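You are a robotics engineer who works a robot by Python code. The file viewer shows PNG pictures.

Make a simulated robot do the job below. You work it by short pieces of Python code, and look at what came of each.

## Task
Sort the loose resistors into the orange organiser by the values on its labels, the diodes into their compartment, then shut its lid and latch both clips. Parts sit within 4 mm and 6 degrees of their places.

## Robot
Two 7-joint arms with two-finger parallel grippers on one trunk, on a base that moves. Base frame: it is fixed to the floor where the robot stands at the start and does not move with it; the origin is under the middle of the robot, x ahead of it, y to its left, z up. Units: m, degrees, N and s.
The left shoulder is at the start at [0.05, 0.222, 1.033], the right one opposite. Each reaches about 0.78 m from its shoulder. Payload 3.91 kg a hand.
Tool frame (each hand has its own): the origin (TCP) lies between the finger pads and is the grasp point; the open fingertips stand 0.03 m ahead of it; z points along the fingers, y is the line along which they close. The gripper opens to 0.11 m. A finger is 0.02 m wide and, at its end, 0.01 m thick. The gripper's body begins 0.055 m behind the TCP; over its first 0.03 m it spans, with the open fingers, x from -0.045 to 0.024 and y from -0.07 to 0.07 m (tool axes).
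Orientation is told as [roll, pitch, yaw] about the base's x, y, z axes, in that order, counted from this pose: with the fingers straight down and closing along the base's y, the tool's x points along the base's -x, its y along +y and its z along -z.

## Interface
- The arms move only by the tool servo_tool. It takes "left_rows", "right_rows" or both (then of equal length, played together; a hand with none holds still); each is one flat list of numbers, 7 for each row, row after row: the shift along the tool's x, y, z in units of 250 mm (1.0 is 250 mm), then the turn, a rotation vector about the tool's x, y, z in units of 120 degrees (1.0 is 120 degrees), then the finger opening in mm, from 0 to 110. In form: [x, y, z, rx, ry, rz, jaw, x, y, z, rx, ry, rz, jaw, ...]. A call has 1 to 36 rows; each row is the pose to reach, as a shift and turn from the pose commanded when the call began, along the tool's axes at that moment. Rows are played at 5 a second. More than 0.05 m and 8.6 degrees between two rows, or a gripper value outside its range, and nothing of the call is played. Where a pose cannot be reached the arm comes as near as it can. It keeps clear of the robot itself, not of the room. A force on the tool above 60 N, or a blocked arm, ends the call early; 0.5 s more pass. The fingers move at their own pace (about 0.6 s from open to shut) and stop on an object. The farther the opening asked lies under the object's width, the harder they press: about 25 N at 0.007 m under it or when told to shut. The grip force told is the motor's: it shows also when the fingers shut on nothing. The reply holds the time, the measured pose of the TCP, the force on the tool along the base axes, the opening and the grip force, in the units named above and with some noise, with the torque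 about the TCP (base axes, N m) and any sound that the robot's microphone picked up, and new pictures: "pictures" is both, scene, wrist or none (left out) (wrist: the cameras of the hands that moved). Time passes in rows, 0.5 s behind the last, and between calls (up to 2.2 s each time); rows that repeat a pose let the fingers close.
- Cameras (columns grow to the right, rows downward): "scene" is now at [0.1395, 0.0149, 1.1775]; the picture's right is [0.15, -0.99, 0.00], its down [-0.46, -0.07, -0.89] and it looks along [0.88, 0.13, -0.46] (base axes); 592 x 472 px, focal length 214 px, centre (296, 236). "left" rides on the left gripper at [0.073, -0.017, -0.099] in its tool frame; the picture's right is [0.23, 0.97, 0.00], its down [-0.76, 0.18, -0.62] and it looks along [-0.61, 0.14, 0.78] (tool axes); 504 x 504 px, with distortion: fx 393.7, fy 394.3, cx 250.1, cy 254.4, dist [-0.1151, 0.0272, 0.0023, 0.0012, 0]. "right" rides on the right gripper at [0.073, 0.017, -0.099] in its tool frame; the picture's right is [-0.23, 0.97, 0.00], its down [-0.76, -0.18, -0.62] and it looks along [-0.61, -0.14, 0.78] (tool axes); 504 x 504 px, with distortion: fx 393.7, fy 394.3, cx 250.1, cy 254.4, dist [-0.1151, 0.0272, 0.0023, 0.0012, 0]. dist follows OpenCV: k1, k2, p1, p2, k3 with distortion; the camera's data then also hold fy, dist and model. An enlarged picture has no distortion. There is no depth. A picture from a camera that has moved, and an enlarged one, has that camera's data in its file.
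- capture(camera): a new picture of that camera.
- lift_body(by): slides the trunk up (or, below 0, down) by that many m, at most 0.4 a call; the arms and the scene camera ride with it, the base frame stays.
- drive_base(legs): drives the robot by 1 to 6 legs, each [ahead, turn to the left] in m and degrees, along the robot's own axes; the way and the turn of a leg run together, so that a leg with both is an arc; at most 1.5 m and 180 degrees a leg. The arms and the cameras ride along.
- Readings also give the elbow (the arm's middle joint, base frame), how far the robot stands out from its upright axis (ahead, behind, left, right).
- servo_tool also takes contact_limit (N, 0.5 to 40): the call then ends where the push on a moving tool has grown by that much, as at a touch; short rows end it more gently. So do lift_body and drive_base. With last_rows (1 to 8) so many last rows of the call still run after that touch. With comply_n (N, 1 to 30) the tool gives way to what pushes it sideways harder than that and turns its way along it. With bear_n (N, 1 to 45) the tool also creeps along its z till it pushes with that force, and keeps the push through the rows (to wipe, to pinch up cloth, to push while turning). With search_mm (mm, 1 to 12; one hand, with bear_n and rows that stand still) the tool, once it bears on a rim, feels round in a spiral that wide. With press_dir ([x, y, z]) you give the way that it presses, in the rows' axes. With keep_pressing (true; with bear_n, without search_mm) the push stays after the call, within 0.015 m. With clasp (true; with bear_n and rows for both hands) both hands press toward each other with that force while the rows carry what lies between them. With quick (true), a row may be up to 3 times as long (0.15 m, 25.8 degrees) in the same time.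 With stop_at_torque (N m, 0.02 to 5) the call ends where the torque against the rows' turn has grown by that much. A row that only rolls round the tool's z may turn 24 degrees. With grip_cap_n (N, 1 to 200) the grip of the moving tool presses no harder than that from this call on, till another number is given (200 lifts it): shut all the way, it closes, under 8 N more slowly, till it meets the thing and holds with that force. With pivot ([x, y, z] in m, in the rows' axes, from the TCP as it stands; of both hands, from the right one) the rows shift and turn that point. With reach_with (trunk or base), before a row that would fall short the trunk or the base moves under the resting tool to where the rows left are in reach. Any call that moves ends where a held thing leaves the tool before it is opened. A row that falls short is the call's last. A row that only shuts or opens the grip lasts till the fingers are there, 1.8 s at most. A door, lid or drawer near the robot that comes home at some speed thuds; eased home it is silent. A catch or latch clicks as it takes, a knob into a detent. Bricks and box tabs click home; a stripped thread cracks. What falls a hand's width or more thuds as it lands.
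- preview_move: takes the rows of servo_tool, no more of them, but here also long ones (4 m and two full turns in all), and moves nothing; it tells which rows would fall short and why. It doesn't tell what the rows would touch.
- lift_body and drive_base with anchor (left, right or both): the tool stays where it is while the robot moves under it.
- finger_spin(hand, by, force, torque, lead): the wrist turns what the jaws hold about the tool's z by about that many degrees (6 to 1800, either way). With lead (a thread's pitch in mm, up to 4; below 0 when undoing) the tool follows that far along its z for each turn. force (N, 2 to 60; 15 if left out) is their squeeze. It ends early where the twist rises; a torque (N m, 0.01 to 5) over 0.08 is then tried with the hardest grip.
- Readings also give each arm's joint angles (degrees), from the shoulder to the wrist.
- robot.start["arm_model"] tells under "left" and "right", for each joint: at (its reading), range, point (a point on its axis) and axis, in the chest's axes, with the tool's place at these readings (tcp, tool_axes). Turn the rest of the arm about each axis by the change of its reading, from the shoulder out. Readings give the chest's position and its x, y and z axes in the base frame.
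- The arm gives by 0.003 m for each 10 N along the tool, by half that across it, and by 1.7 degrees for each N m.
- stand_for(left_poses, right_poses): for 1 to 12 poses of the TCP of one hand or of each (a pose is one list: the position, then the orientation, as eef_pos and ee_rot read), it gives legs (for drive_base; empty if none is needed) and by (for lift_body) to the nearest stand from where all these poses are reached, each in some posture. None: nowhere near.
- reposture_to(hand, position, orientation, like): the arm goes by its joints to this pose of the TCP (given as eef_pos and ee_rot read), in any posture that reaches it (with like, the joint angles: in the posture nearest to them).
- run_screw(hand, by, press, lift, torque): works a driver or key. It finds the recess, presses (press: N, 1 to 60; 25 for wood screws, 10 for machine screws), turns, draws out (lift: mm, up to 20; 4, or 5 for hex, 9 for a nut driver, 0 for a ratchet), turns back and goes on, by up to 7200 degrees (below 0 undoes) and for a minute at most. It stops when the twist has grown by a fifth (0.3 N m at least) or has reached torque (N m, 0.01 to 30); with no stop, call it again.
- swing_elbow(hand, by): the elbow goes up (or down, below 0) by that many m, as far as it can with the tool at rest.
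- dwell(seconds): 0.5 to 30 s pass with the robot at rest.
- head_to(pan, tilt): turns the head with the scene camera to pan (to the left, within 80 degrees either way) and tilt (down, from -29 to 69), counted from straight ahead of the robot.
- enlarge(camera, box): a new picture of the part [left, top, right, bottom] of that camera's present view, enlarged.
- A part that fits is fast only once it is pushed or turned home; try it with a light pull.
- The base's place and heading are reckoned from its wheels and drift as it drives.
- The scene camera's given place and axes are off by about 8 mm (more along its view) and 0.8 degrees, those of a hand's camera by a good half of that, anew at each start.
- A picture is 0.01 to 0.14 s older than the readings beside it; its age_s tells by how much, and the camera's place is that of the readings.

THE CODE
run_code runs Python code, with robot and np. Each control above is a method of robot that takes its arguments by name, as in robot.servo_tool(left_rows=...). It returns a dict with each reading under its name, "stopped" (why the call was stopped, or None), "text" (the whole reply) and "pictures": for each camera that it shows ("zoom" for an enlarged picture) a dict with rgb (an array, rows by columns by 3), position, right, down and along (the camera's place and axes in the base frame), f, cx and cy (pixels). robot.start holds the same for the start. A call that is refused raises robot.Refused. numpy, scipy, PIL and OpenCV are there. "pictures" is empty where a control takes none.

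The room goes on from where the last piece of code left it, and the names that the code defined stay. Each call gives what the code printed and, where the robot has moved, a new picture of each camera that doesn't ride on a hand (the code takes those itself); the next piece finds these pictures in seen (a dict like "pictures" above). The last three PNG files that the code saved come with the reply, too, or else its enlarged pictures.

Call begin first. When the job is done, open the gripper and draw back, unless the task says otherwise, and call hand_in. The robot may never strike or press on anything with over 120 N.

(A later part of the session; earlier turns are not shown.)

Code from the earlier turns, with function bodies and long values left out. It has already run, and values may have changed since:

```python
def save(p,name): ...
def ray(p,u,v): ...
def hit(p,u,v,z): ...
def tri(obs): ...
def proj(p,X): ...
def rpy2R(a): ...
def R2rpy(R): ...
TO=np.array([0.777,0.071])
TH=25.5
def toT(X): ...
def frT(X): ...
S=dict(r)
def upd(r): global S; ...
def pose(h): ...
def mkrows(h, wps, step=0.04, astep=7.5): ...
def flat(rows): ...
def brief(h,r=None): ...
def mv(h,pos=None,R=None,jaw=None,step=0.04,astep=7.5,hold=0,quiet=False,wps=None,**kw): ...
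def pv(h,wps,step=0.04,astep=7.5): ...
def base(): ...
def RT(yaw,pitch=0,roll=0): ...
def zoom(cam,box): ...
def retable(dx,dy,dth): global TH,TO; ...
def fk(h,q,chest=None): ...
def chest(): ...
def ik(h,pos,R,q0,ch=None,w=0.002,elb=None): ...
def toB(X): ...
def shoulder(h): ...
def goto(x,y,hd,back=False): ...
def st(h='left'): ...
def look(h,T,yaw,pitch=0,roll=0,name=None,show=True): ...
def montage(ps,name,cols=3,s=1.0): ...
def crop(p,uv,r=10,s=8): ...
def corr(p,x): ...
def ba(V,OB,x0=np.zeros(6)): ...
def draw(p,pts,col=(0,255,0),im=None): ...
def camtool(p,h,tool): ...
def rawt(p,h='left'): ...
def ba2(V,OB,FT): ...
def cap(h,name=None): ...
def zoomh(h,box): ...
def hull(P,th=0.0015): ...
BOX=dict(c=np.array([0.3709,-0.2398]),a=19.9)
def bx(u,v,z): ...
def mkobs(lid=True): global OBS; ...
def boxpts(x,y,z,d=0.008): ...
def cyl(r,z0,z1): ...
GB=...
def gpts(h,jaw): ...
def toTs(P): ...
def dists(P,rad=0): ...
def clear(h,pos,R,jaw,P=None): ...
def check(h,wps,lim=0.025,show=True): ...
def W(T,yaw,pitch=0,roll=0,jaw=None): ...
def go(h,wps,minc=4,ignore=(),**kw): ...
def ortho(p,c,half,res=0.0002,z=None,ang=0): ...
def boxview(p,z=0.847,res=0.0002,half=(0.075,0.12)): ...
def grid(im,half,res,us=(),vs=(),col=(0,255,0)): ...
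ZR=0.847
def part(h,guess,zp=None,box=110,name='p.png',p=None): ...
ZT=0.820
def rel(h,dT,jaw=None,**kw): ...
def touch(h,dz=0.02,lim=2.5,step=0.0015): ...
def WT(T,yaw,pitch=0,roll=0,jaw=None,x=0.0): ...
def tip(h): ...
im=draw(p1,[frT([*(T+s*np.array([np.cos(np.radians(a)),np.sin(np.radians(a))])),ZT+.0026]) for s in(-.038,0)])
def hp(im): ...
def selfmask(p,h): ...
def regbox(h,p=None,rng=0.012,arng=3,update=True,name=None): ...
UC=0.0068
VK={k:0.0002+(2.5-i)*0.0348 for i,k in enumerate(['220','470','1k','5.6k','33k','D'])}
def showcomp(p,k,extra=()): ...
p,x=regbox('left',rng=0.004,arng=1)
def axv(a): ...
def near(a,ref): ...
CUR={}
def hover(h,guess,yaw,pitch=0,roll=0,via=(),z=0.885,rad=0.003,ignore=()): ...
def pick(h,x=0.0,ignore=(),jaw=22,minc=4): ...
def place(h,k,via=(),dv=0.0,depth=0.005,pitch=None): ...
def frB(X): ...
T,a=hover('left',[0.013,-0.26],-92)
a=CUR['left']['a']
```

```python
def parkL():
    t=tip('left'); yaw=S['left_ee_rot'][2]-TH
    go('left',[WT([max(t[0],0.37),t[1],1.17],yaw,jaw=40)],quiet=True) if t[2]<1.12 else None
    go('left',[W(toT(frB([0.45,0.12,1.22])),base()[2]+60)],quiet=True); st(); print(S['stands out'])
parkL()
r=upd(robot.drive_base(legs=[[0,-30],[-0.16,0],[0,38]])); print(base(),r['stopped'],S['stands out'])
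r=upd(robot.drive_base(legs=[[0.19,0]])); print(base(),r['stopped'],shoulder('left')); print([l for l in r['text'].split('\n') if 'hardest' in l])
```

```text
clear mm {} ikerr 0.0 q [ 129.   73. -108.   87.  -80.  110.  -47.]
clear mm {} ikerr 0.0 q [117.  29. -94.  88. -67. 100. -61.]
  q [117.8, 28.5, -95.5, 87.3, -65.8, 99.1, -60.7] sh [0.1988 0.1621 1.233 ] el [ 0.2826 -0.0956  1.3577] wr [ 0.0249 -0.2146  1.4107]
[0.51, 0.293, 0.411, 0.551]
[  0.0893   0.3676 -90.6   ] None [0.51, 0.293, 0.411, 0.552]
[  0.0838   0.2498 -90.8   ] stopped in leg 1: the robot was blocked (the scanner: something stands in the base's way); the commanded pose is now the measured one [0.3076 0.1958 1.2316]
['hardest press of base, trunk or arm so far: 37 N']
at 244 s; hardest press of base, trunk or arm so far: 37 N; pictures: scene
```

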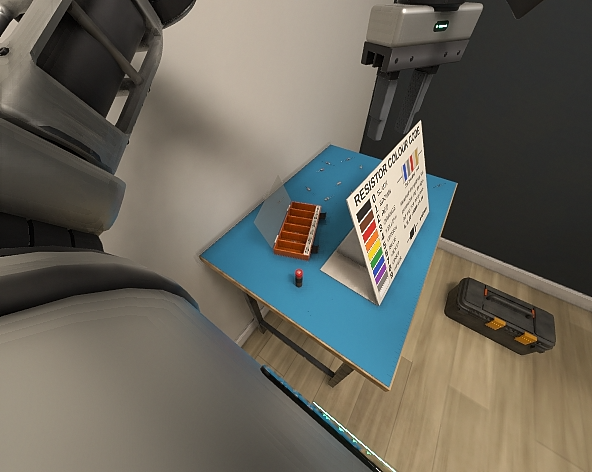

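```python
r=upd(robot.drive_base(legs=[[0,-41]])); print(base(),r['stopped'],shoulder('left')); st()
r=upd(robot.head_to(pan=45,tilt=45))
go('left',[WT([0.15,-0.3,1.17],-30),WT([0.33,-0.25,1.15],20,jaw=60)],hold=2); st()
def reloc(h,rng=0.03,arng=4,p=None):
    global TO,TH
    c0,a0=BOX['c'].copy(),BOX['a']
    p,x=regbox(h,p=p,rng=rng,arng=arng)
    cw=frT(BOX['c']); TH=TH+BOX['a']-a0; TO=TO+(cw-frT(c0)); BOX['c'],BOX['a']=c0,a0; mkobs(); return p
p=reloc('left'); print(base(),shoulder('left'))
im=draw(p,[frT(q) for q in([.2684,-.0828,.886],[.5639,.0007,.82],[.2443,-.1518,.822],[.372,-.4259,.823],[.4562,-.4378,.823],[.5098,-.3178,.823])]); save({'rgb':im},'m.png')
```

```text
[   0.0878    0.2471 -133.    ] None [0.2137 0.0603 1.2316]
  q [117.8, 28.6, -95.3, 87.4, -65.8, 99.3, -60.7] sh [0.2138 0.0601 1.2316] el [ 0.1404 -0.2007  1.3564] wr [-0.1397 -0.1557  1.4102]
clear mm {} ikerr 0.1546 q [ 168.   89. -147.   94.  -86.  115.  -22.]
Traceback (most recent call last):
  File "code56", line 3, in <module>
    go('left',[WT([0.15,-0.3,1.17],-30),WT([0.33,-0.25,1.15],20,jaw=60)],hold=2); st()
    ~~^^^^^^^^^^^^^^^^^^^^^^^^^^^^^^^^^^^^^^^^^^^^^^^^^^^^^^^^^^^^^^^^^^^^^^^^^^
  File "code30", line 64, in go
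    assert e<0.004,('reach',e)
           ^^^^^^^
AssertionError: ('reach', np.float64(0.15458034377858326))
at 248 s; hardest press of base, trunk or arm so far: 37 N; pictures: scene
```

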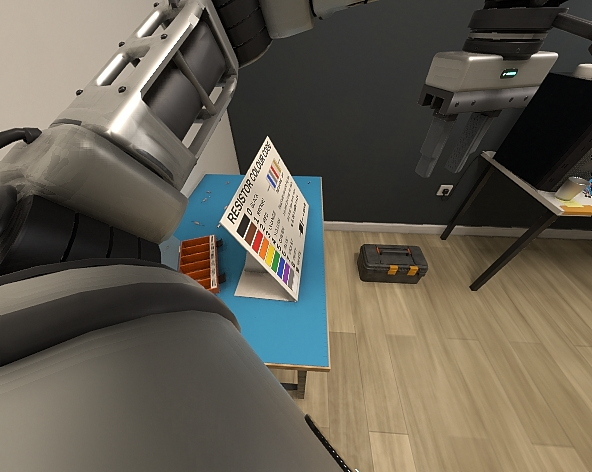

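```python
wps=[WT([0.12,-0.38,1.14],-40),WT([0.35,-0.41,1.13],-10,jaw=60)]
check('left',wps); print(pv('left',wps))
go('left',wps); st()
wps=[WT([0.36,-0.38,1.0],10)]
check('left',wps); print(pv('left',wps))
go('left',wps,hold=2); st()
def reloc(h,rng=0.03,arng=4,p=None):
    global TO,TH
    c0,a0=BOX['c'].copy(),BOX['a']
    p,x=regbox(h,p=p,rng=rng,arng=arng)
    cw=frT(BOX['c']); TH=TH+BOX['a']-a0; TO=TO+(cw-frT(c0)); BOX['c'],BOX['a']=c0,a0; mkobs(); return p
p=cap('left')
im=draw(p,[frT(q) for q in([.2684,-.0828,.886],[.5639,.0007,.82],[.2443,-.1518,.822],[.372,-.4259,.823],[.4562,-.4378,.823],[.5098,-.3178,.823],bx(.0514,-.1058,ZR))]); save({'rgb':im},'m.png')
```

```text
clear mm {} ikerr 0.0 q [ 127.   91. -101.   70. -100.  114.  -80.]
every row is in reach
clear mm {} ikerr 0.0 q [ 127.   91. -101.   70. -100.  114.  -80.]
left T [ 0.352  -0.4117  1.1595] rot [-0.2, 0.0, 14.0] F [-0.2, 0.0, 0.1] gap 0.0602 gf 0.1 elb [ 0.42   -0.1547  1.2419] stop None
  q [120.2, 90.9, -95.0, 69.0, -100.0, 113.1, -80.8] sh [0.2149 0.0607 1.2332] el [ 0.4224 -0.1535  1.2394] wr [ 0.3531 -0.4111  1.3498]
clear mm {} ikerr 0.0 q [ 113.  103. -109.   83.  -96.   93.  -56.]
every row is in reach
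clear mm {} ikerr 0.0 q [ 113.  103. -109.   83.  -96.   93.  -56.]
left T [ 0.3589 -0.3795  1.0323] rot [0.1, -0.1, 34.1] F [0.5, -0.5, 0.1] gap 0.0602 gf 0.0 elb [ 0.4575 -0.1094  1.2004] stop None
  q [114.8, 103.6, -108.9, 83.9, -96.1, 94.7, -55.7] sh [0.2137 0.0609 1.2278] el [ 0.458  -0.108   1.2003] wr [ 0.3582 -0.3782  1.2213]
at 252 s; hardest press of base, trunk or arm so far: 37 N; pictures: scene, m.png
```

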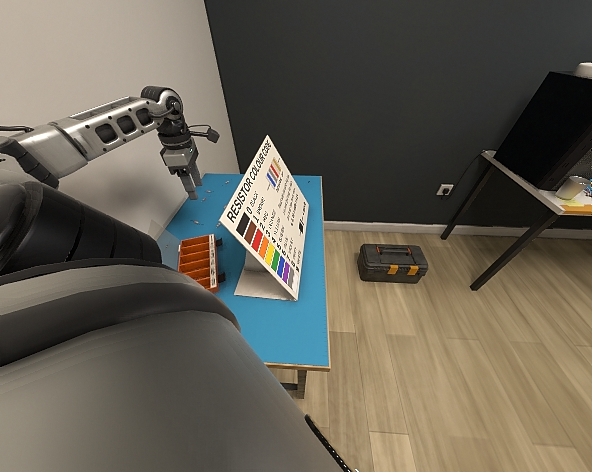

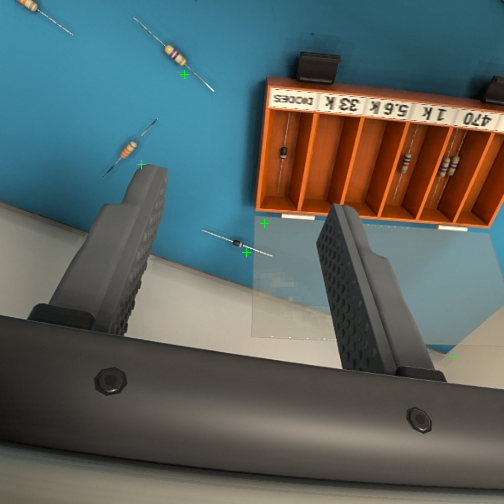

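```python
p=reloc('left',p=p); print(base(),shoulder('left')); st()
im=draw(p,[frT(q) for q in([.5639,.0007,.82],[.372,-.4259,.823],[.4562,-.4378,.823],[.5098,-.3178,.823],bx(.0514,-.1058,ZR))]); save({'rgb':im},'m.png')
T,a=part('left',[.372,-.426],p=p,name='q.png')
T,a=hover('left',T,near(a,60),via=[WT([0.37,-0.41,0.95],40)])
```

```text
box shift du,dv,da [-9.97 -7.7  -1.27] ncc 0.89
[   0.0836    0.2515 -131.7333] [0.2134 0.0682 1.2278]
  q [114.8, 103.6, -108.9, 83.9, -96.1, 94.7, -55.7] sh [0.2135 0.0681 1.2278] el [ 0.4615 -0.0954  1.2003] wr [ 0.3678 -0.3676  1.2213]
part at [ 0.372  -0.4258] ang 70.0 len 19.6 wid 7.6 score 27.8
clear mm {} ikerr 0.0 q [  98.   84. -129.   57.  -71.   65.  -10.]
part at [ 0.3721 -0.424 ] ang 70.3 len 19.6 wid 6.5 score 30.0
  q [95.0, 83.9, -127.5, 57.0, -70.2, 63.7, -9.8] sh [0.2144 0.0674 1.2324] el [ 0.401  -0.1651  1.2245] wr [ 0.3733 -0.4252  1.102 ]
at 255 s; hardest press of base, trunk or arm so far: 37 N; pictures: scene, m.png, q.png, p.png
```

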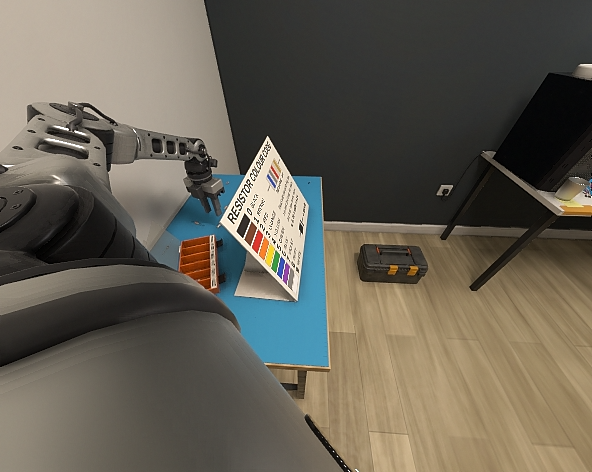

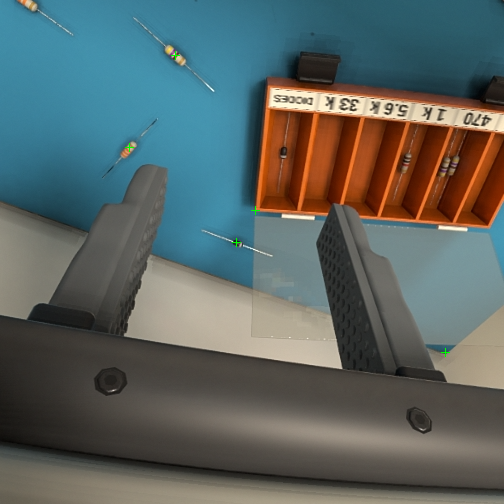

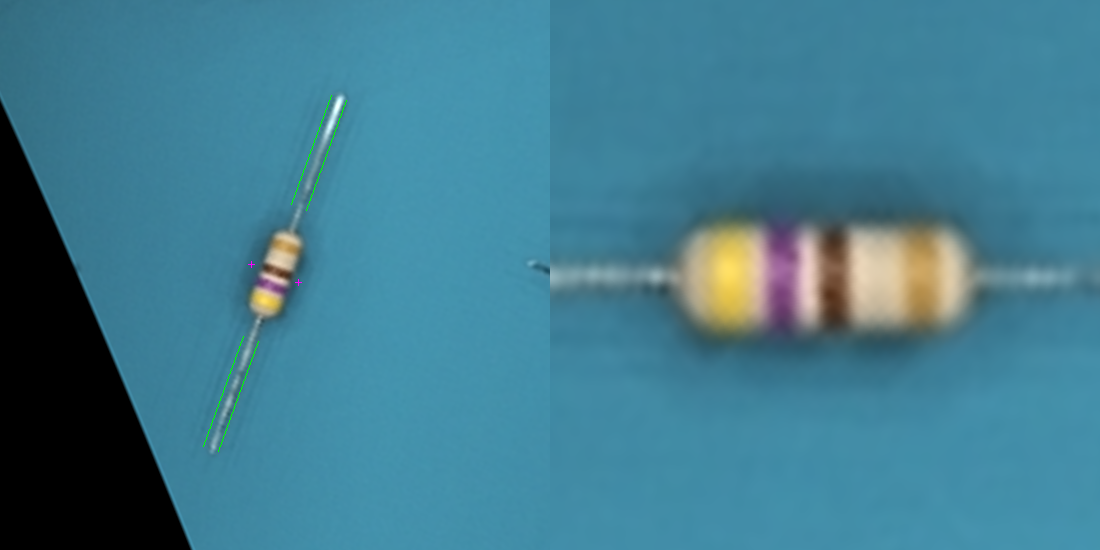

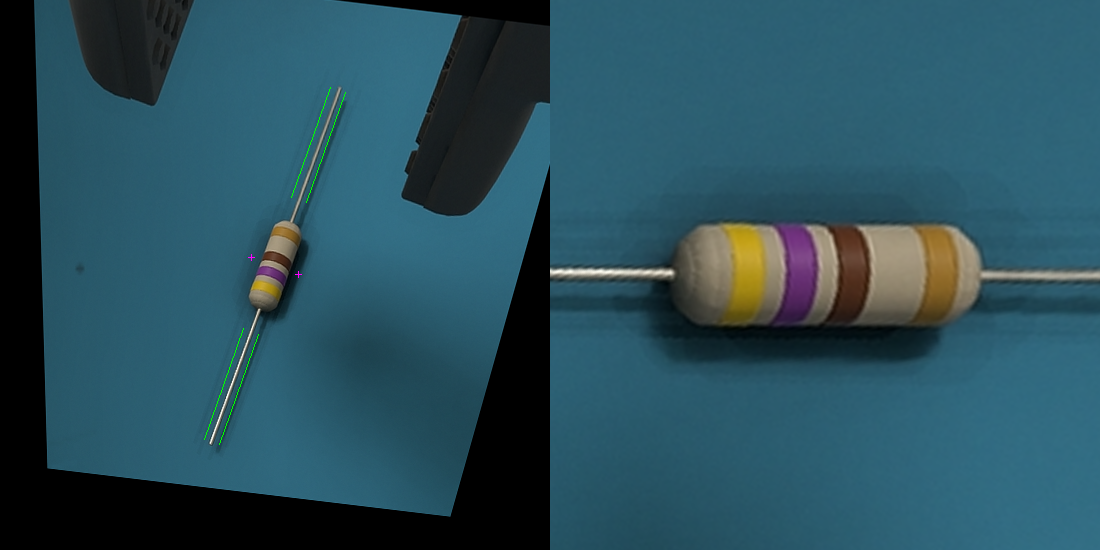

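```python
pick('left'); st()
go('left',[WT([0.385,-0.40,0.90],50),WT([0.385,-0.31,0.90],BOX['a'])],step=0.025); st()
for k in ('5.6k','1k','470','220'): check('left',[WT(bx(UC,VK[k],0.90),BOX['a']),WT(bx(UC,VK[k],0.842),BOX['a'])])
```

```text
clear mm {} ikerr 0.0 q [  79.   76. -129.   48.  -54.   53.  -16.]
clear mm {} ikerr 0.0 q [  82.   77. -129.   51.  -58.   55.  -15.]
part at [ 0.3727 -0.424 ] ang 70.2 len 20.2 wid 6.6 score 30.0
touch [ 0.3708 -0.4258  0.8204] True
gap 0.0055 10.7
  q [86.4, 81.6, -124.3, 54.6, -66.0, 59.3, -11.0] sh [0.2139 0.0685 1.2292] el [ 0.3917 -0.1705  1.2142] wr [ 0.3721 -0.423   1.0755]
clear mm {'upper-wall': 20} ikerr 0.0 q [  93.  111. -112.   94.  -92.   70.  -44.]
left T [ 0.3848 -0.3078  0.9286] rot [-0.1, -0.1, 42.6] F [0.7, 0.6, -0.5] gap 0.0055 gf 11.1 elb [ 0.4853 -0.061   1.227 ] stop None
  q [90.6, 110.4, -112.0, 94.1, -92.0, 68.6, -44.0] sh [0.2137 0.0668 1.2323] el [ 0.4836 -0.0597  1.2239] wr [ 0.3839 -0.3093  1.1184]
clear mm {'fing-box': -5, 'upper-wall': 3, 'fore-wall': 11} ikerr 0.0 q [  89.  114. -123.  101.  -97.   57.  -39.]
clear mm {'fing-box': -5, 'upper-wall': -2, 'fore-wall': 6} ikerr 0.0 q [  89.  118. -124.  109. -103.   57.  -33.]
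clear mm {'upper-wall': -5, 'fing-box': -5, 'fore-wall': 3} ikerr 0.0 q [  88.  122. -126.  117. -108.   57.  -28.]
clear mm {'upper-wall': -7, 'fing-box': -5, 'fore-wall': 1} ikerr 0.0 q [  88.  126. -128.  124. -114.   57.  -23.]
at 264 s; hardest press of base, trunk or arm so far: 37 N; pictures: scene, q.png
```

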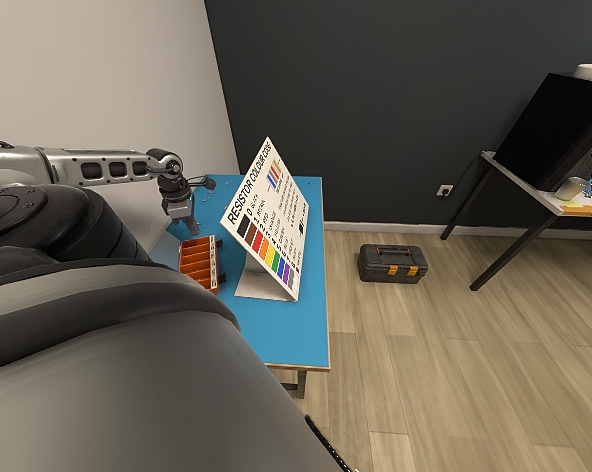

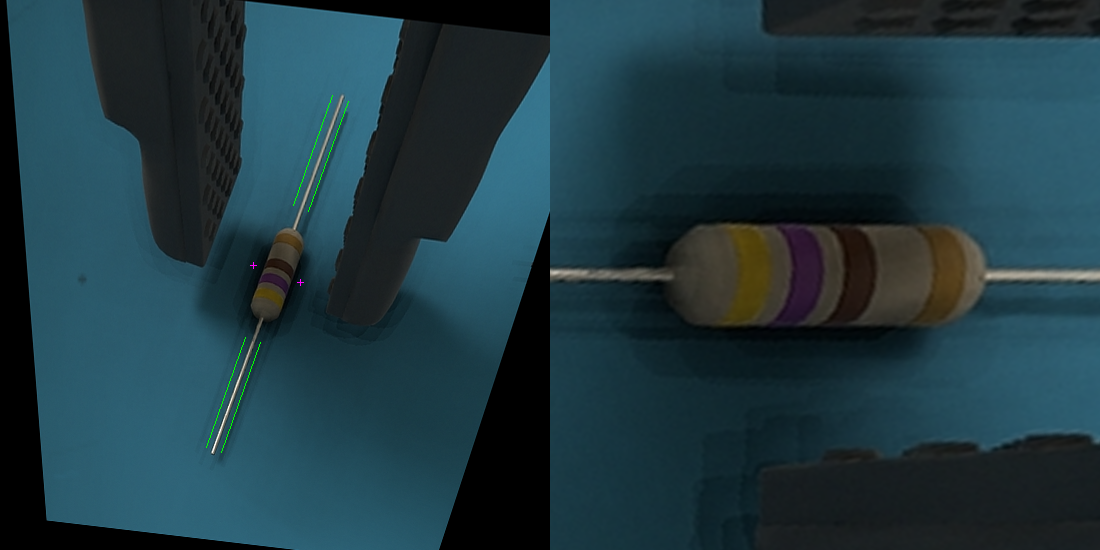

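```python
r=upd(robot.drive_base(legs=[[0,-8]],anchor='left')); print(base(),r['stopped']); st(); brief('left')
p=reloc('left',rng=0.012); st()
for k in ('470','220'): check('left',[WT(bx(UC,VK[k],0.90),BOX['a']),WT(bx(UC,VK[k],0.842),BOX['a'])])
```

```text
[   0.0828    0.2536 -139.9333] None
  q [88.2, 122.7, -111.1, 94.7, -90.9, 67.4, -47.9] sh [0.1859 0.0499 1.232 ] el [ 0.4644 -0.057   1.2294] wr [ 0.3827 -0.3106  1.1183]
left T [ 0.3824 -0.309   0.9292] rot [0.0, 0.0, 42.7] F [0.4, -0.4, 1.0] gap 0.0055 gf 11.0 elb [ 0.4657 -0.0568  1.2301] stop None
box shift du,dv,da [-3.61  1.84 -0.39] ncc 0.95
  q [88.2, 122.7, -111.1, 94.7, -90.9, 67.4, -47.9] sh [0.188  0.0481 1.232 ] el [ 0.4671 -0.0568  1.2294] wr [ 0.3872 -0.311   1.1183]
clear mm {'fing-box': -5, 'upper-wall': 19} ikerr 0.0 q [  88.  136. -126.  117. -108.   56.  -34.]
clear mm {'fing-box': -5, 'upper-wall': 18} ikerr 0.0 q [  87.  140. -129.  124. -114.   56.  -30.]
at 266 s; hardest press of base, trunk or arm so far: 37 N; pictures: scene
```

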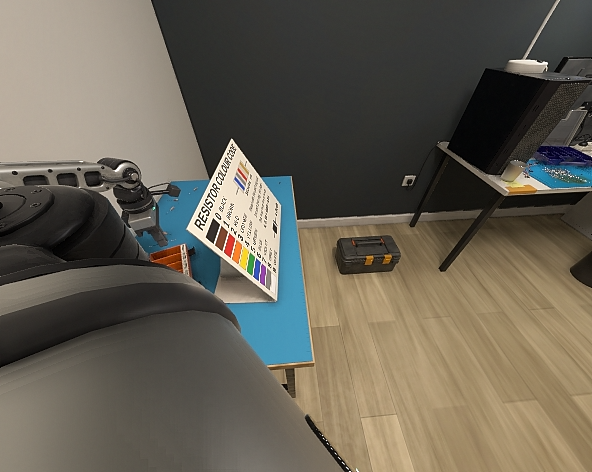

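```python
place('left','470'); st()
T,a=hover('left',[0.4562,-0.4378],-40,via=[WT([0.39,-0.30,0.91],20,jaw=34),WT([0.41,-0.42,0.91],0)])
```

```text
clear mm {'upper-wall': 19} ikerr 0.0 q [  82.  141. -113.  123. -101.   64.  -37.]
clear mm {'upper-wall': 20, 'fing-box': 25} ikerr 0.0 q [  82.  136. -120.  120. -104.   56.  -34.]
box shift du,dv,da [ 0.94 -0.11  0.12] ncc 0.97
clear mm {'fing-box': 4, 'upper-wall': 22} ikerr 0.0 q [  78.  133. -123.  119. -104.   50.  -32.]
box shift du,dv,da [-0.5  -0.34 -0.03] ncc 0.95
release at [ 0.3593 -0.1908  0.8424] False
clear mm {'upper-wall': 23} ikerr 0.0 q [  73.  139. -110.  124.  -97.   57.  -35.]
  q [73.4, 138.0, -110.6, 123.2, -96.9, 57.2, -35.0] sh [0.1893 0.048  1.2314] el [0.4811 0.0159 1.2842] wr [ 0.3606 -0.1921  1.1242]
clear mm {'upper-wall': 23} ikerr 0.0 q [  80.   91. -126.   37.  -49.   64. -144.]
part at [ 0.4593 -0.4376] ang -23.0 len 20.0 wid 6.3 score 30.0
  q [76.3, 88.8, -128.2, 33.4, -42.9, 64.2, -147.2] sh [0.1886 0.0499 1.2355] el [ 0.3666 -0.1888  1.2184] wr [ 0.4568 -0.4388  1.1056]
at 279 s; hardest press of base, trunk or arm so far: 37 N; pictures: scene, m.png, p.png
```

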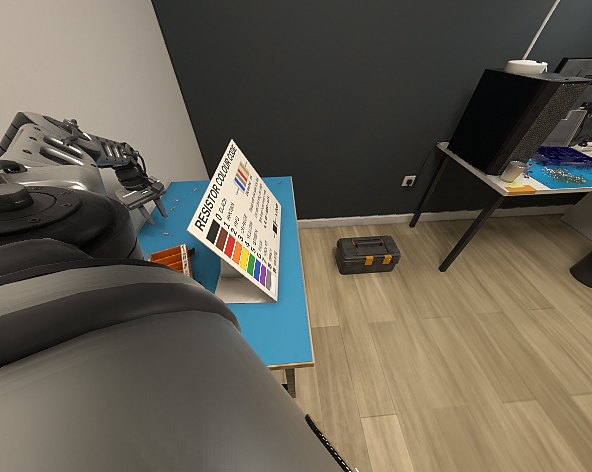

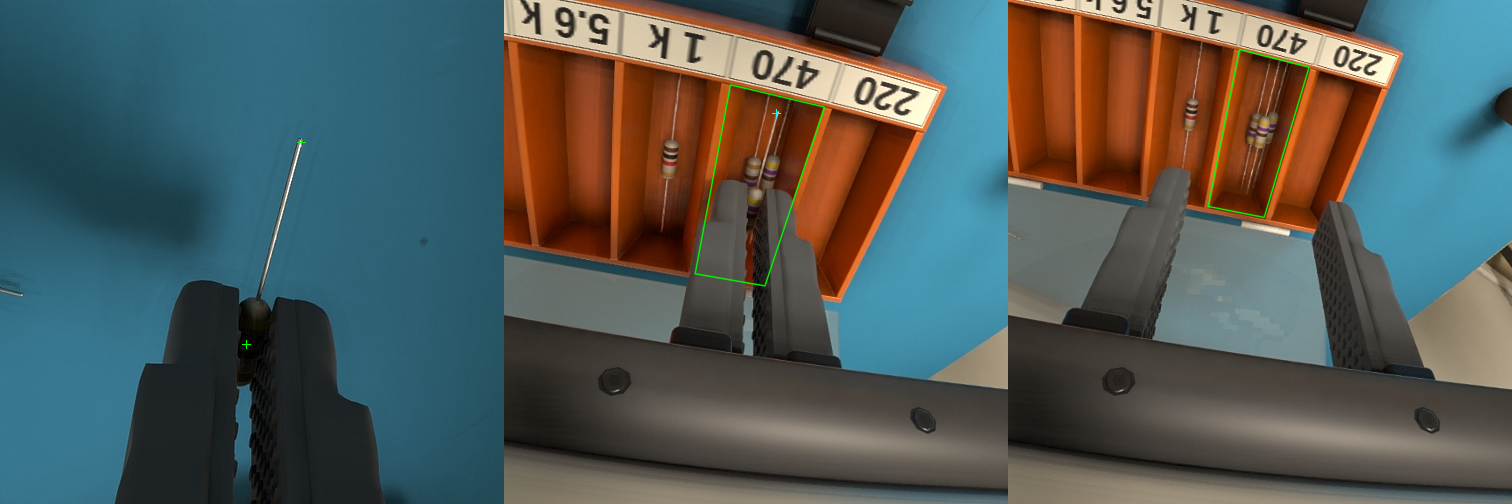

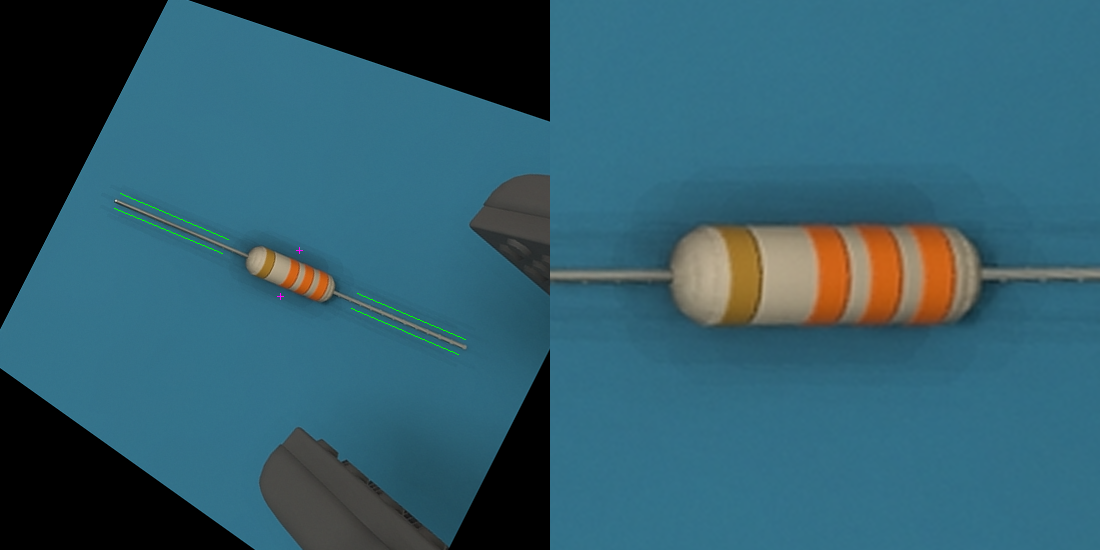

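```python
CUR['left']['pitch']=-10
pick('left',x=0.002); st()
place('left','33k',via=[WT([0.42,-0.41,0.90],0,-10)],pitch=-9); st()
```

```text
clear mm {} ikerr 0.0 q [  67.   83. -135.   39.  -39.   46. -122.]
clear mm {} ikerr 0.0 q [  72.   86. -133.   42.  -48.   47. -119.]
part at [ 0.4591 -0.4372] ang -22.7 len 21.0 wid 6.4 score 28.4
touch [ 0.4598 -0.4386  0.8216] True
gap 0.0053 11.2
  q [75.0, 93.0, -121.9, 48.1, -64.8, 53.8, -112.4] sh [0.1879 0.0496 1.2285] el [ 0.3816 -0.177   1.218 ] wr [ 0.4244 -0.4236  1.074 ]
clear mm {} ikerr 0.0 q [  73.  121. -105.  100.  -92.   66.  -40.]
clear mm {'fing-box': 24} ikerr 0.0 q [  70.  117. -109.   98.  -92.   59.  -39.]
box shift du,dv,da [-1.07 -2.46 -0.05] ncc 0.93
clear mm {'fing-box': 3} ikerr 0.0 q [  70.  114. -113.   95.  -91.   55.  -39.]
box shift du,dv,da [ 0.02 -0.26 -0.05] ncc 0.74
release at [ 0.3974 -0.2898  0.8437] False
clear mm {} ikerr 0.0 q [  70.  120. -103.  100.  -91.   65.  -40.]
  q [68.7, 120.6, -101.3, 100.6, -90.9, 65.6, -39.5] sh [0.188  0.049  1.2253] el [ 0.4568 -0.0721  1.2705] wr [ 0.3621 -0.3022  1.124 ]
at 295 s; hardest press of base, trunk or arm so far: 37 N; pictures: scene, q.png, m.png
```

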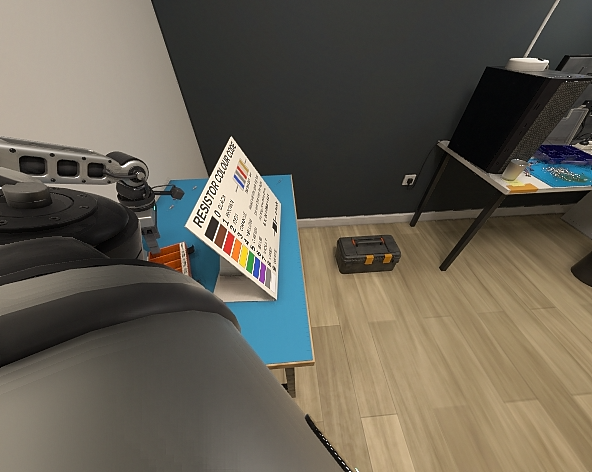

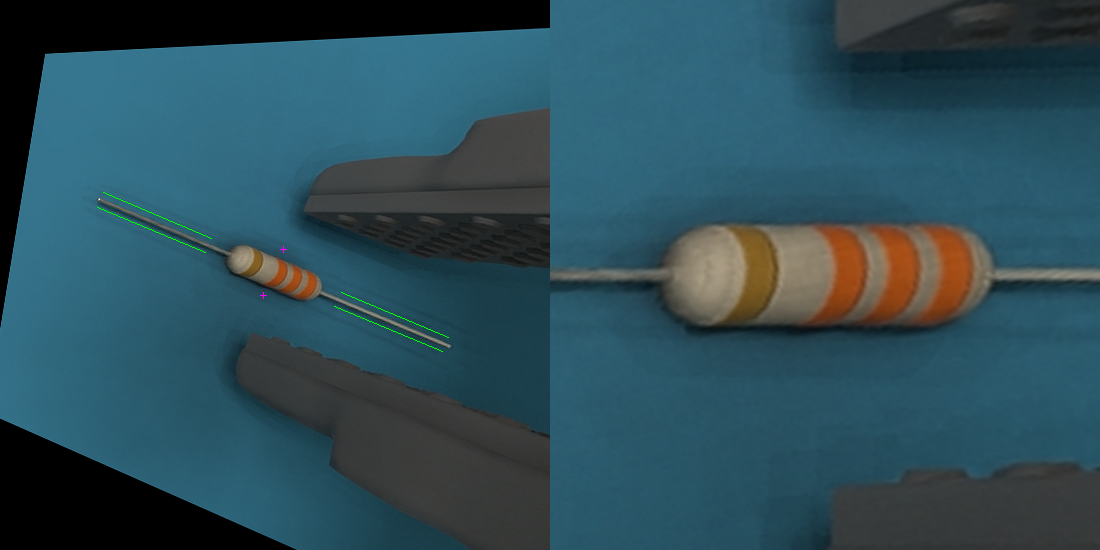

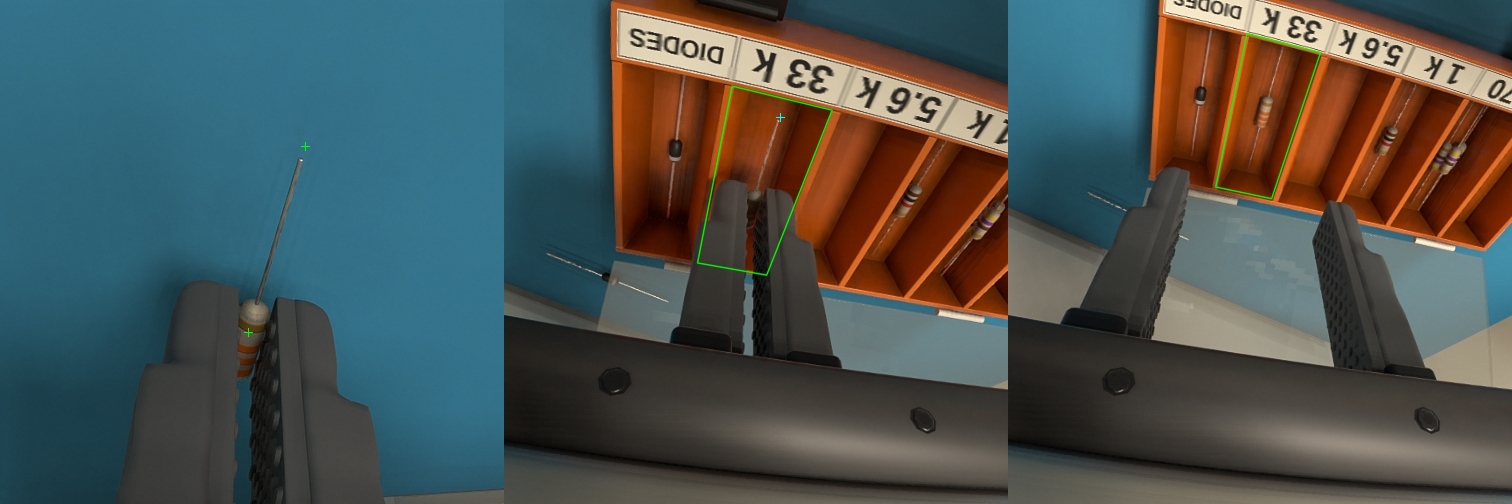

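```python
T,a=hover('left',[0.310,-0.502],100,11,via=[WT([0.38,-0.40,0.91],60,0,jaw=34),WT([0.34,-0.47,0.90],100,11)])
check('left',[WT([*T,0.822],a,11,x=-0.002)],lim=0.05)
```

```text
clear mm {'body-card': 19} ikerr 0.0 q [  73.   87. -101.   55.  -79.   57.   28.]
part at [ 0.3118 -0.504 ] ang -69.8 len 19.3 wid 6.5 score 30.0
  q [67.4, 86.4, -95.7, 55.0, -79.4, 56.5, 27.7] sh [0.1882 0.0493 1.2253] el [ 0.3527 -0.1989  1.2087] wr [ 0.3021 -0.4607  1.0981]
clear mm {'body-card': 9, 'fore-card': 45} ikerr 0.0 q [ 59.  77. -99.  43. -71.  50.  33.]
at 298 s; hardest press of base, trunk or arm so far: 37 N; pictures: scene, p.png
```

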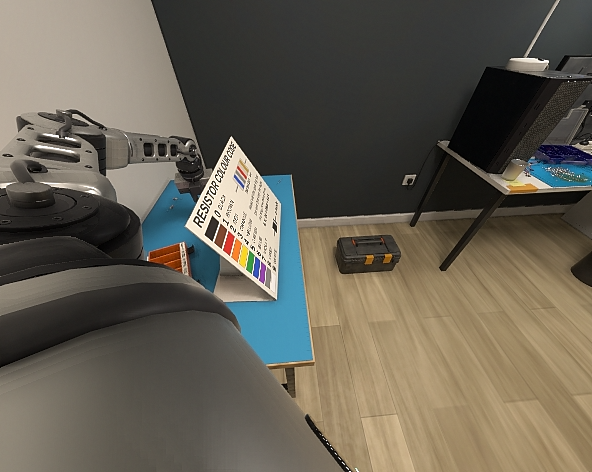

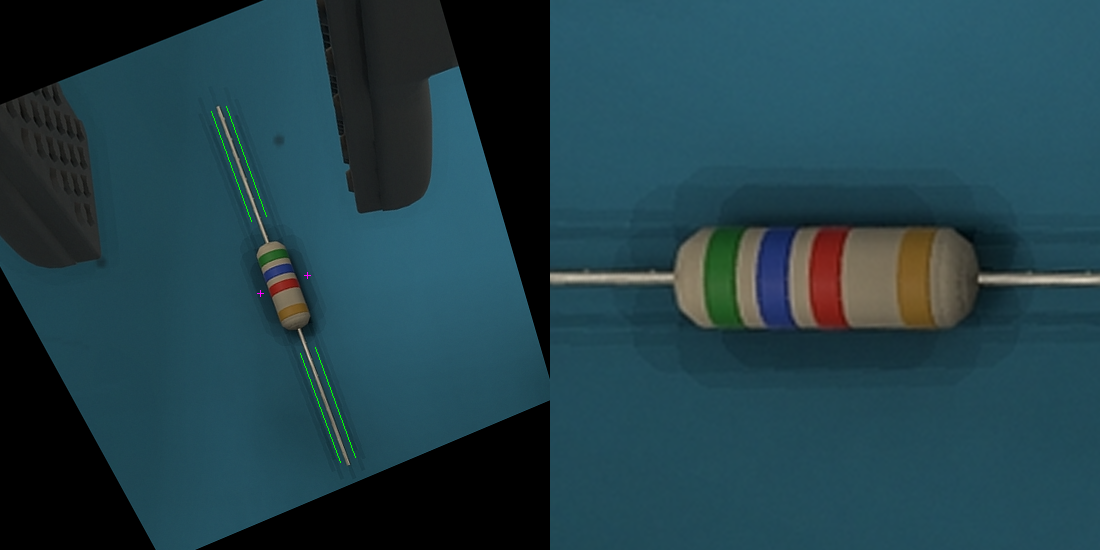

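```python
CUR['left']['pitch']=9
pick('left',x=-0.002); st()
place('left','5.6k',via=[WT([0.35,-0.46,0.90],100,9),WT([0.39,-0.40,0.91],50,5)],pitch=6); st()
```

```text
clear mm {'body-card': 10} ikerr 0.0 q [ 58.  75. -98.  38. -68.  53.  29.]
clear mm {'body-card': 11} ikerr 0.0 q [ 60.  77. -98.  41. -70.  54.  31.]
part at [ 0.3125 -0.5047] ang -69.6 len 19.8 wid 6.5 score 30.0
touch [ 0.3142 -0.5072  0.8215] True
gap 0.0053 10.9
  q [63.2, 79.8, -96.1, 43.9, -73.8, 56.9, 32.0] sh [0.188  0.049  1.2253] el [ 0.3265 -0.2129  1.1909] wr [ 0.3027 -0.4757  1.0738]
clear mm {} ikerr 0.0 q [  68.  131. -107.  106.  -78.   51.  -52.]
clear mm {'fing-box': 24} ikerr 0.0 q [  70.  127. -112.  104.  -80.   46.  -52.]
box shift du,dv,da [ 1.29 -0.29 -0.04] ncc 0.98
clear mm {'fing-box': 3} ikerr 0.0 q [  71.  125. -117.  101.  -79.   43.  -52.]
box shift du,dv,da [-1.29 -0.12 -0.04] ncc 0.95
release at [ 0.3807 -0.2579  0.8406] False
clear mm {} ikerr 0.0 q [  68.  131. -106.  106.  -78.   51.  -53.]
  q [68.2, 131.4, -106.2, 106.4, -77.8, 51.0, -53.2] sh [0.1891 0.048  1.2252] el [ 0.4724 -0.0213  1.2877] wr [ 0.4071 -0.25    1.1239]
at 315 s; hardest press of base, trunk or arm so far: 37 N; pictures: scene, q.png, m.png
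```

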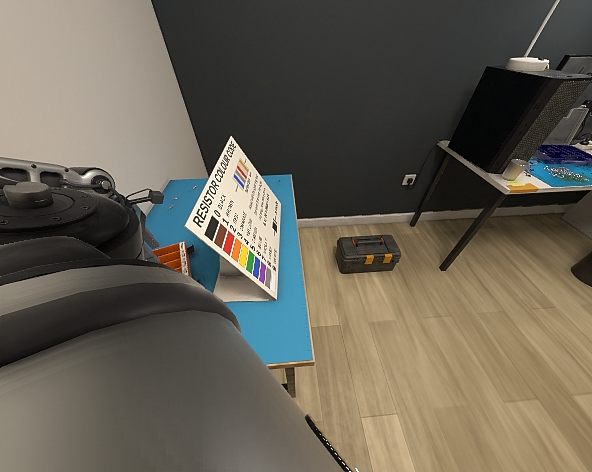

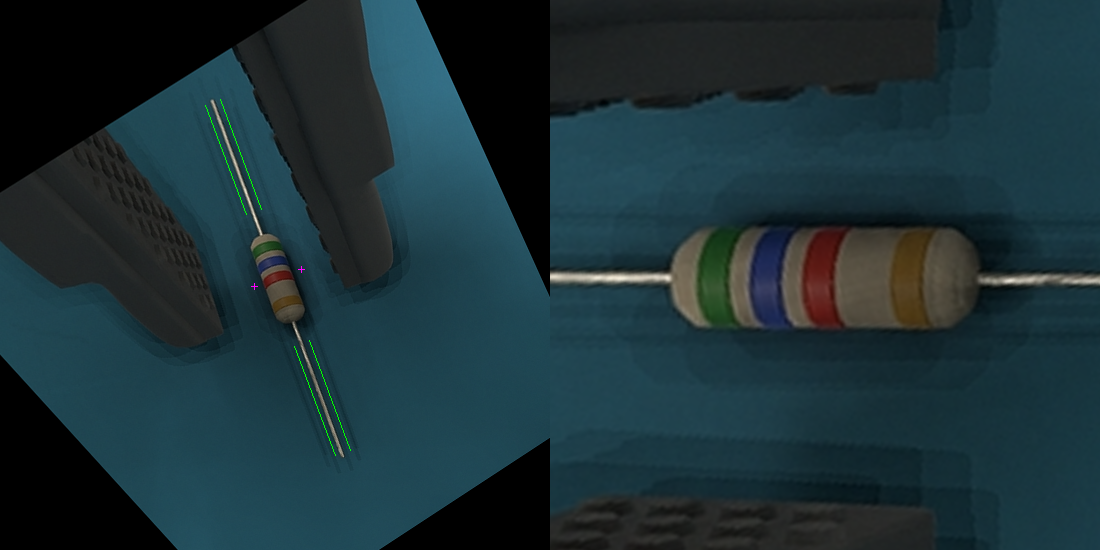

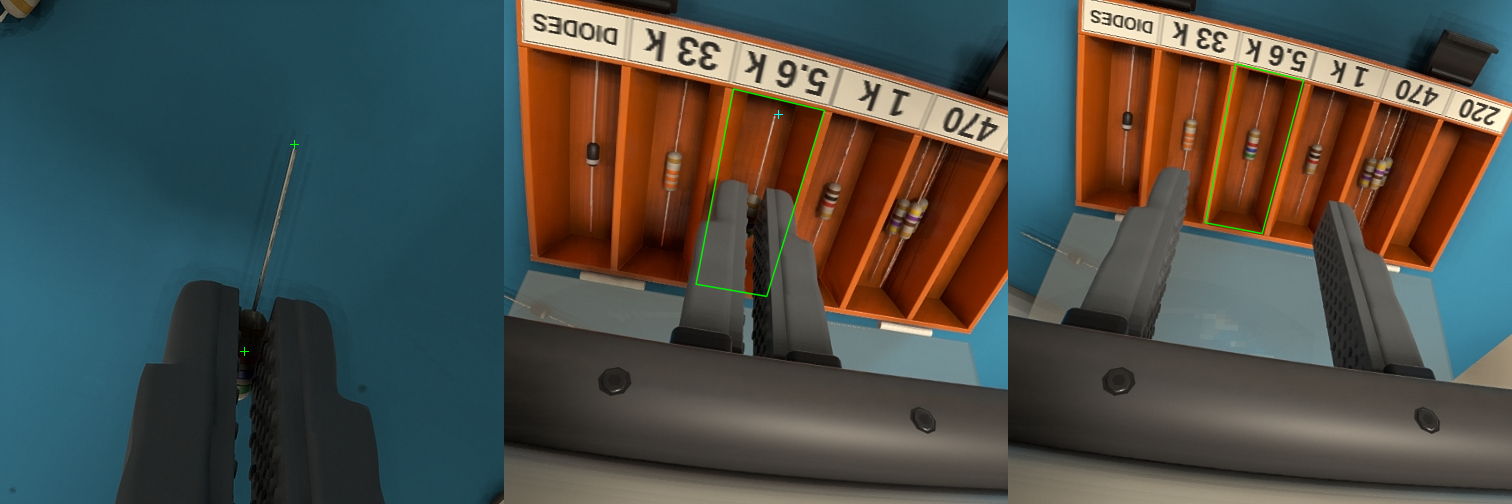

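```python
go('left',[WT([0.41,-0.39,0.915],30,0,jaw=60),WT([0.45,-0.41,0.915],45,-8)],hold=2); st()
p=cap('left','l.png')
Tg,ag=part('left',[0.5098,-0.3178],zp=ZT+.0026)
```

```text
clear mm {} ikerr 0.0 q [ 67.  99. -98.  52. -73.  74. -45.]
left T [ 0.4483 -0.4141  0.9451] rot [-0.2, -8.4, 67.6] F [-0.5, -0.3, 0.1] gap 0.0603 gf 0.1 elb [ 0.3995 -0.164   1.2292] stop None
  q [64.2, 98.3, -96.4, 50.8, -72.1, 73.9, -45.6] sh [0.1874 0.0496 1.2235] el [ 0.3963 -0.1632  1.2317] wr [ 0.4272 -0.4327  1.1328]
part at [ 0.5124 -0.3163] ang 89.8 len 12.0 wid 6.0 score 30.0
at 317 s; hardest press of base, trunk or arm so far: 37 N; pictures: scene, l.png, p.png
```

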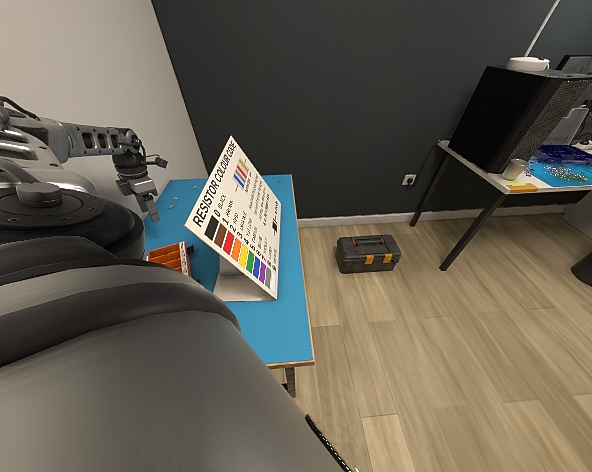

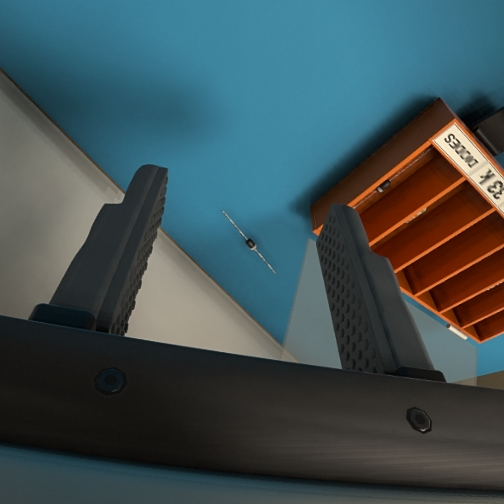

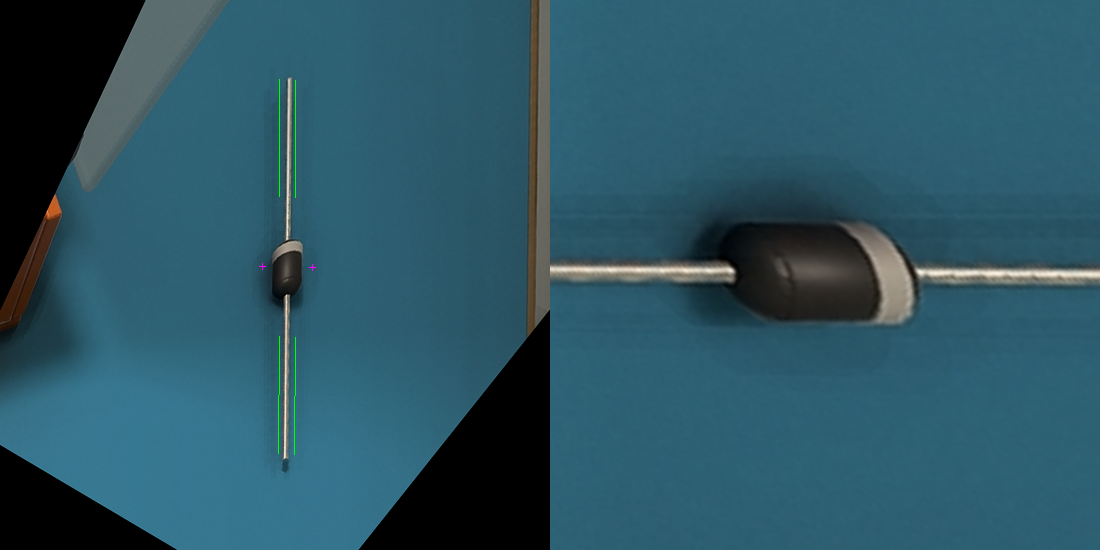

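```python
res_=[]
sh=shoulder('left')
for yaw in (50,60,70,80,90):
  for pit in (0,-8,-14,-20,-26):
    for rol in (0,-5,-10,-15,5,10,15):
        xo=0.007 if pit<0 else -0.005
        lift=0.003*abs(np.sin(np.radians(pit)))+0.012*abs(np.sin(np.radians(rol)))
        w=WT([Tg[0],Tg[1]-0.033,ZT+lift],yaw,pit,rol,x=xo); c=clear('left',w[0],w[1],14)
        wr=toT(w[0]-0.19*w[1][:,2]); m=min(c,key=c.get)
        res_.append((round(c[m]*1000),m,yaw,pit,rol,round(float(np.linalg.norm(wr-sh)),3)))
for r_ in sorted([r_ for r_ in res_ if r_[0]>3 and r_[5]<0.585],key=lambda r:(abs(r[4]),-r[0]))[:40]: print(r_)
```

```text
(6, 'body-wall', 70, -26, -15, 0.56)
(4, 'body-wall', 80, -26, -15, 0.576)
(4, 'body-wall', 90, -20, -15, 0.572)
at 317 s; hardest press of base, trunk or arm so far: 37 N; pictures: none, as the robot has not moved
```

```python
res_=[]
for th in (65,55,48,40):
  for dy in (-10,0,10):
    for pit in (-8,-14,-20,-26):
      for rol in (0,-4,4):
        yaw=th+dy; xo=0.007
        lift=0.003*abs(np.sin(np.radians(pit)))+0.012*abs(np.sin(np.radians(rol)))
        w=WT([*(Tg-0.033*axv(th)),ZT+lift],yaw,pit,rol,x=xo); c=clear('left',w[0],w[1],12)
        wr=toT(w[0]-0.19*w[1][:,2]); m=min(c,key=c.get)
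        res_.append((round(c[m]*1000),m,th,yaw,pit,rol,round(float(np.linalg.norm(wr-sh)),3)))
for r_ in sorted([r_ for r_ in res_ if r_[0]>2 and r_[6]<0.585],key=lambda r:(abs(r[5]),-r[0]))[:40]: print(r_)
def WF(T,yaw,pitch,roll,off,jaw=None):
    R=RT(yaw,pitch,roll); return (frT(T)-R@np.array(off),R,jaw)
for ex in (0.518,0.49):
    w=WF([ex,-0.3375,ZT+0.0005],0,-16,0,[0.01,0.061,0.03]); print({k:round(v*1000) for k,v in clear('left',w[0],w[1],100).items() if v<0.03},np.linalg.norm(toT(w[0]-0.19*w[1][:,2])-sh))
```

```text
(6, 'body-wall', 55, 55, -26, 0, 0.569)
(4, 'fing-lid', 55, 45, -26, 0, 0.555)
(3, 'fing-lid', 48, 58, -26, 0, 0.569)
(7, 'body-wall', 65, 55, -26, -4, 0.56)
(7, 'body-wall', 55, 45, -26, 4, 0.568)
(5, 'fing-lid', 55, 65, -26, -4, 0.569)
(4, 'fing-lid', 48, 48, -26, 4, 0.569)
(3, 'body-wall', 65, 65, -26, -4, 0.574)
(3, 'fing-lid', 55, 55, -26, -4, 0.556)
(3, 'body-wall', 55, 65, -20, -4, 0.555)
(3, 'fing-lid', 48, 38, -26, 4, 0.555)
{'body-lid': 6, 'body-wall': 15, 'fing-lid': 14, 'fing-wall': 25} 0.561042222933913
{'body-lid': 6, 'fing-box': 18, 'fing-lid': 4} 0.5476200443391404
at 317 s; hardest press of base, trunk or arm so far: 37 N; pictures: none, as the robot has not moved
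```

```python
r=upd(robot.head_to(pan=-55,tilt=8)); p=r['pictures']['scene']
t,R=pose('right'); u=proj(p,t-R[:,2]*0.06); print(u)
zs=zoom('scene',[max(0,u[0]-110),max(0,u[1]-100),u[0]+110,u[1]+90])
im=draw(zs,[t+R@np.array([x,y,z]) for x in(-.045,-0.024) for y in(-.07,0,.07) for z in(-.055,-.085)]); save({'rgb':im},'m.png')
```

```text
[238.23   310.7845]
at 319 s; hardest press of base, trunk or arm so far: 37 N; pictures: scene, m.png
```

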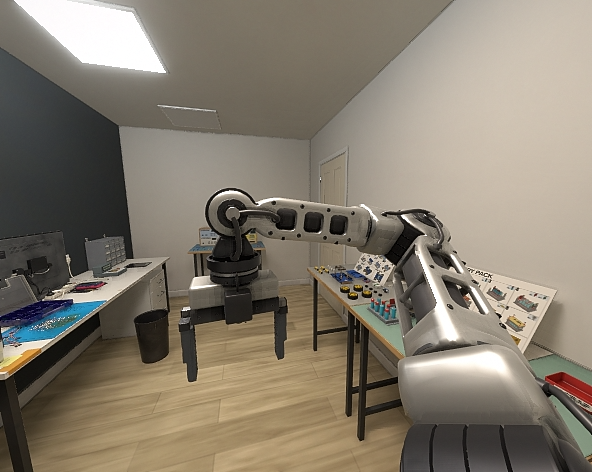

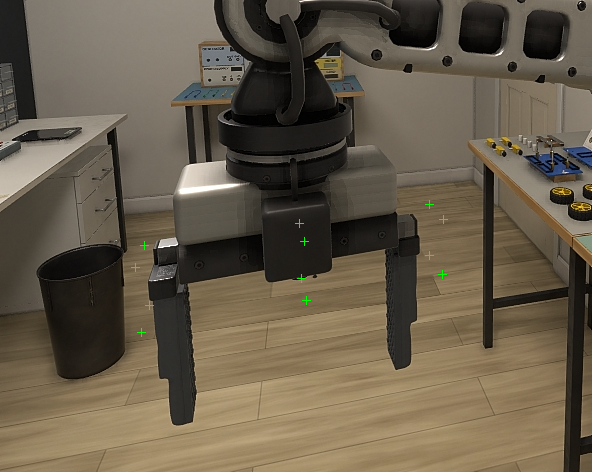

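```python
for h in GB:
    GB[h]['body']=np.vstack([boxpts((-.025,.025),(-.056,.056),(-.103,-.055),0.005),boxpts((-.046,-.024),(-.018,.018),(-.10,-.055),0.005)])
    GB[h]['wrist']=np.vstack([cyl(.038,-.15,-.10),cyl(.05,-.24,-.15)])
res_=[]
for off in (0.0,0.014,0.033):
 for yaw in (70,80,90):
  for pit in (0,-6,-12,-18):
    for rol in (0,-4,-8,-12):
        xo=0.007 if pit<0 else (-0.005 if off>0.02 else 0)
        lift=0.003*abs(np.sin(np.radians(pit)))+0.012*abs(np.sin(np.radians(rol)))
        w=WT([Tg[0],Tg[1]-off,ZT+lift],yaw,pit,rol,x=xo); c=clear('left',w[0],w[1],12)
        wr=toT(w[0]-0.19*w[1][:,2]); m=min(c,key=c.get)
        res_.append((round(c[m]*1000),m,off,yaw,pit,rol,round(float(np.linalg.norm(wr-sh)),3)))
for r_ in sorted([r_ for r_ in res_ if r_[0]>2 and r_[6]<0.585],key=lambda r:(abs(r[5]),-r[0]))[:40]: print(r_)
r=upd(robot.head_to(pan=45,tilt=45))
```

```text
(6, 'body-lid', 0.033, 90, -18, -8, 0.579)
(5, 'body-lid', 0.033, 90, -18, -12, 0.571)
at 322 s; hardest press of base, trunk or arm so far: 37 N; pictures: scene
```

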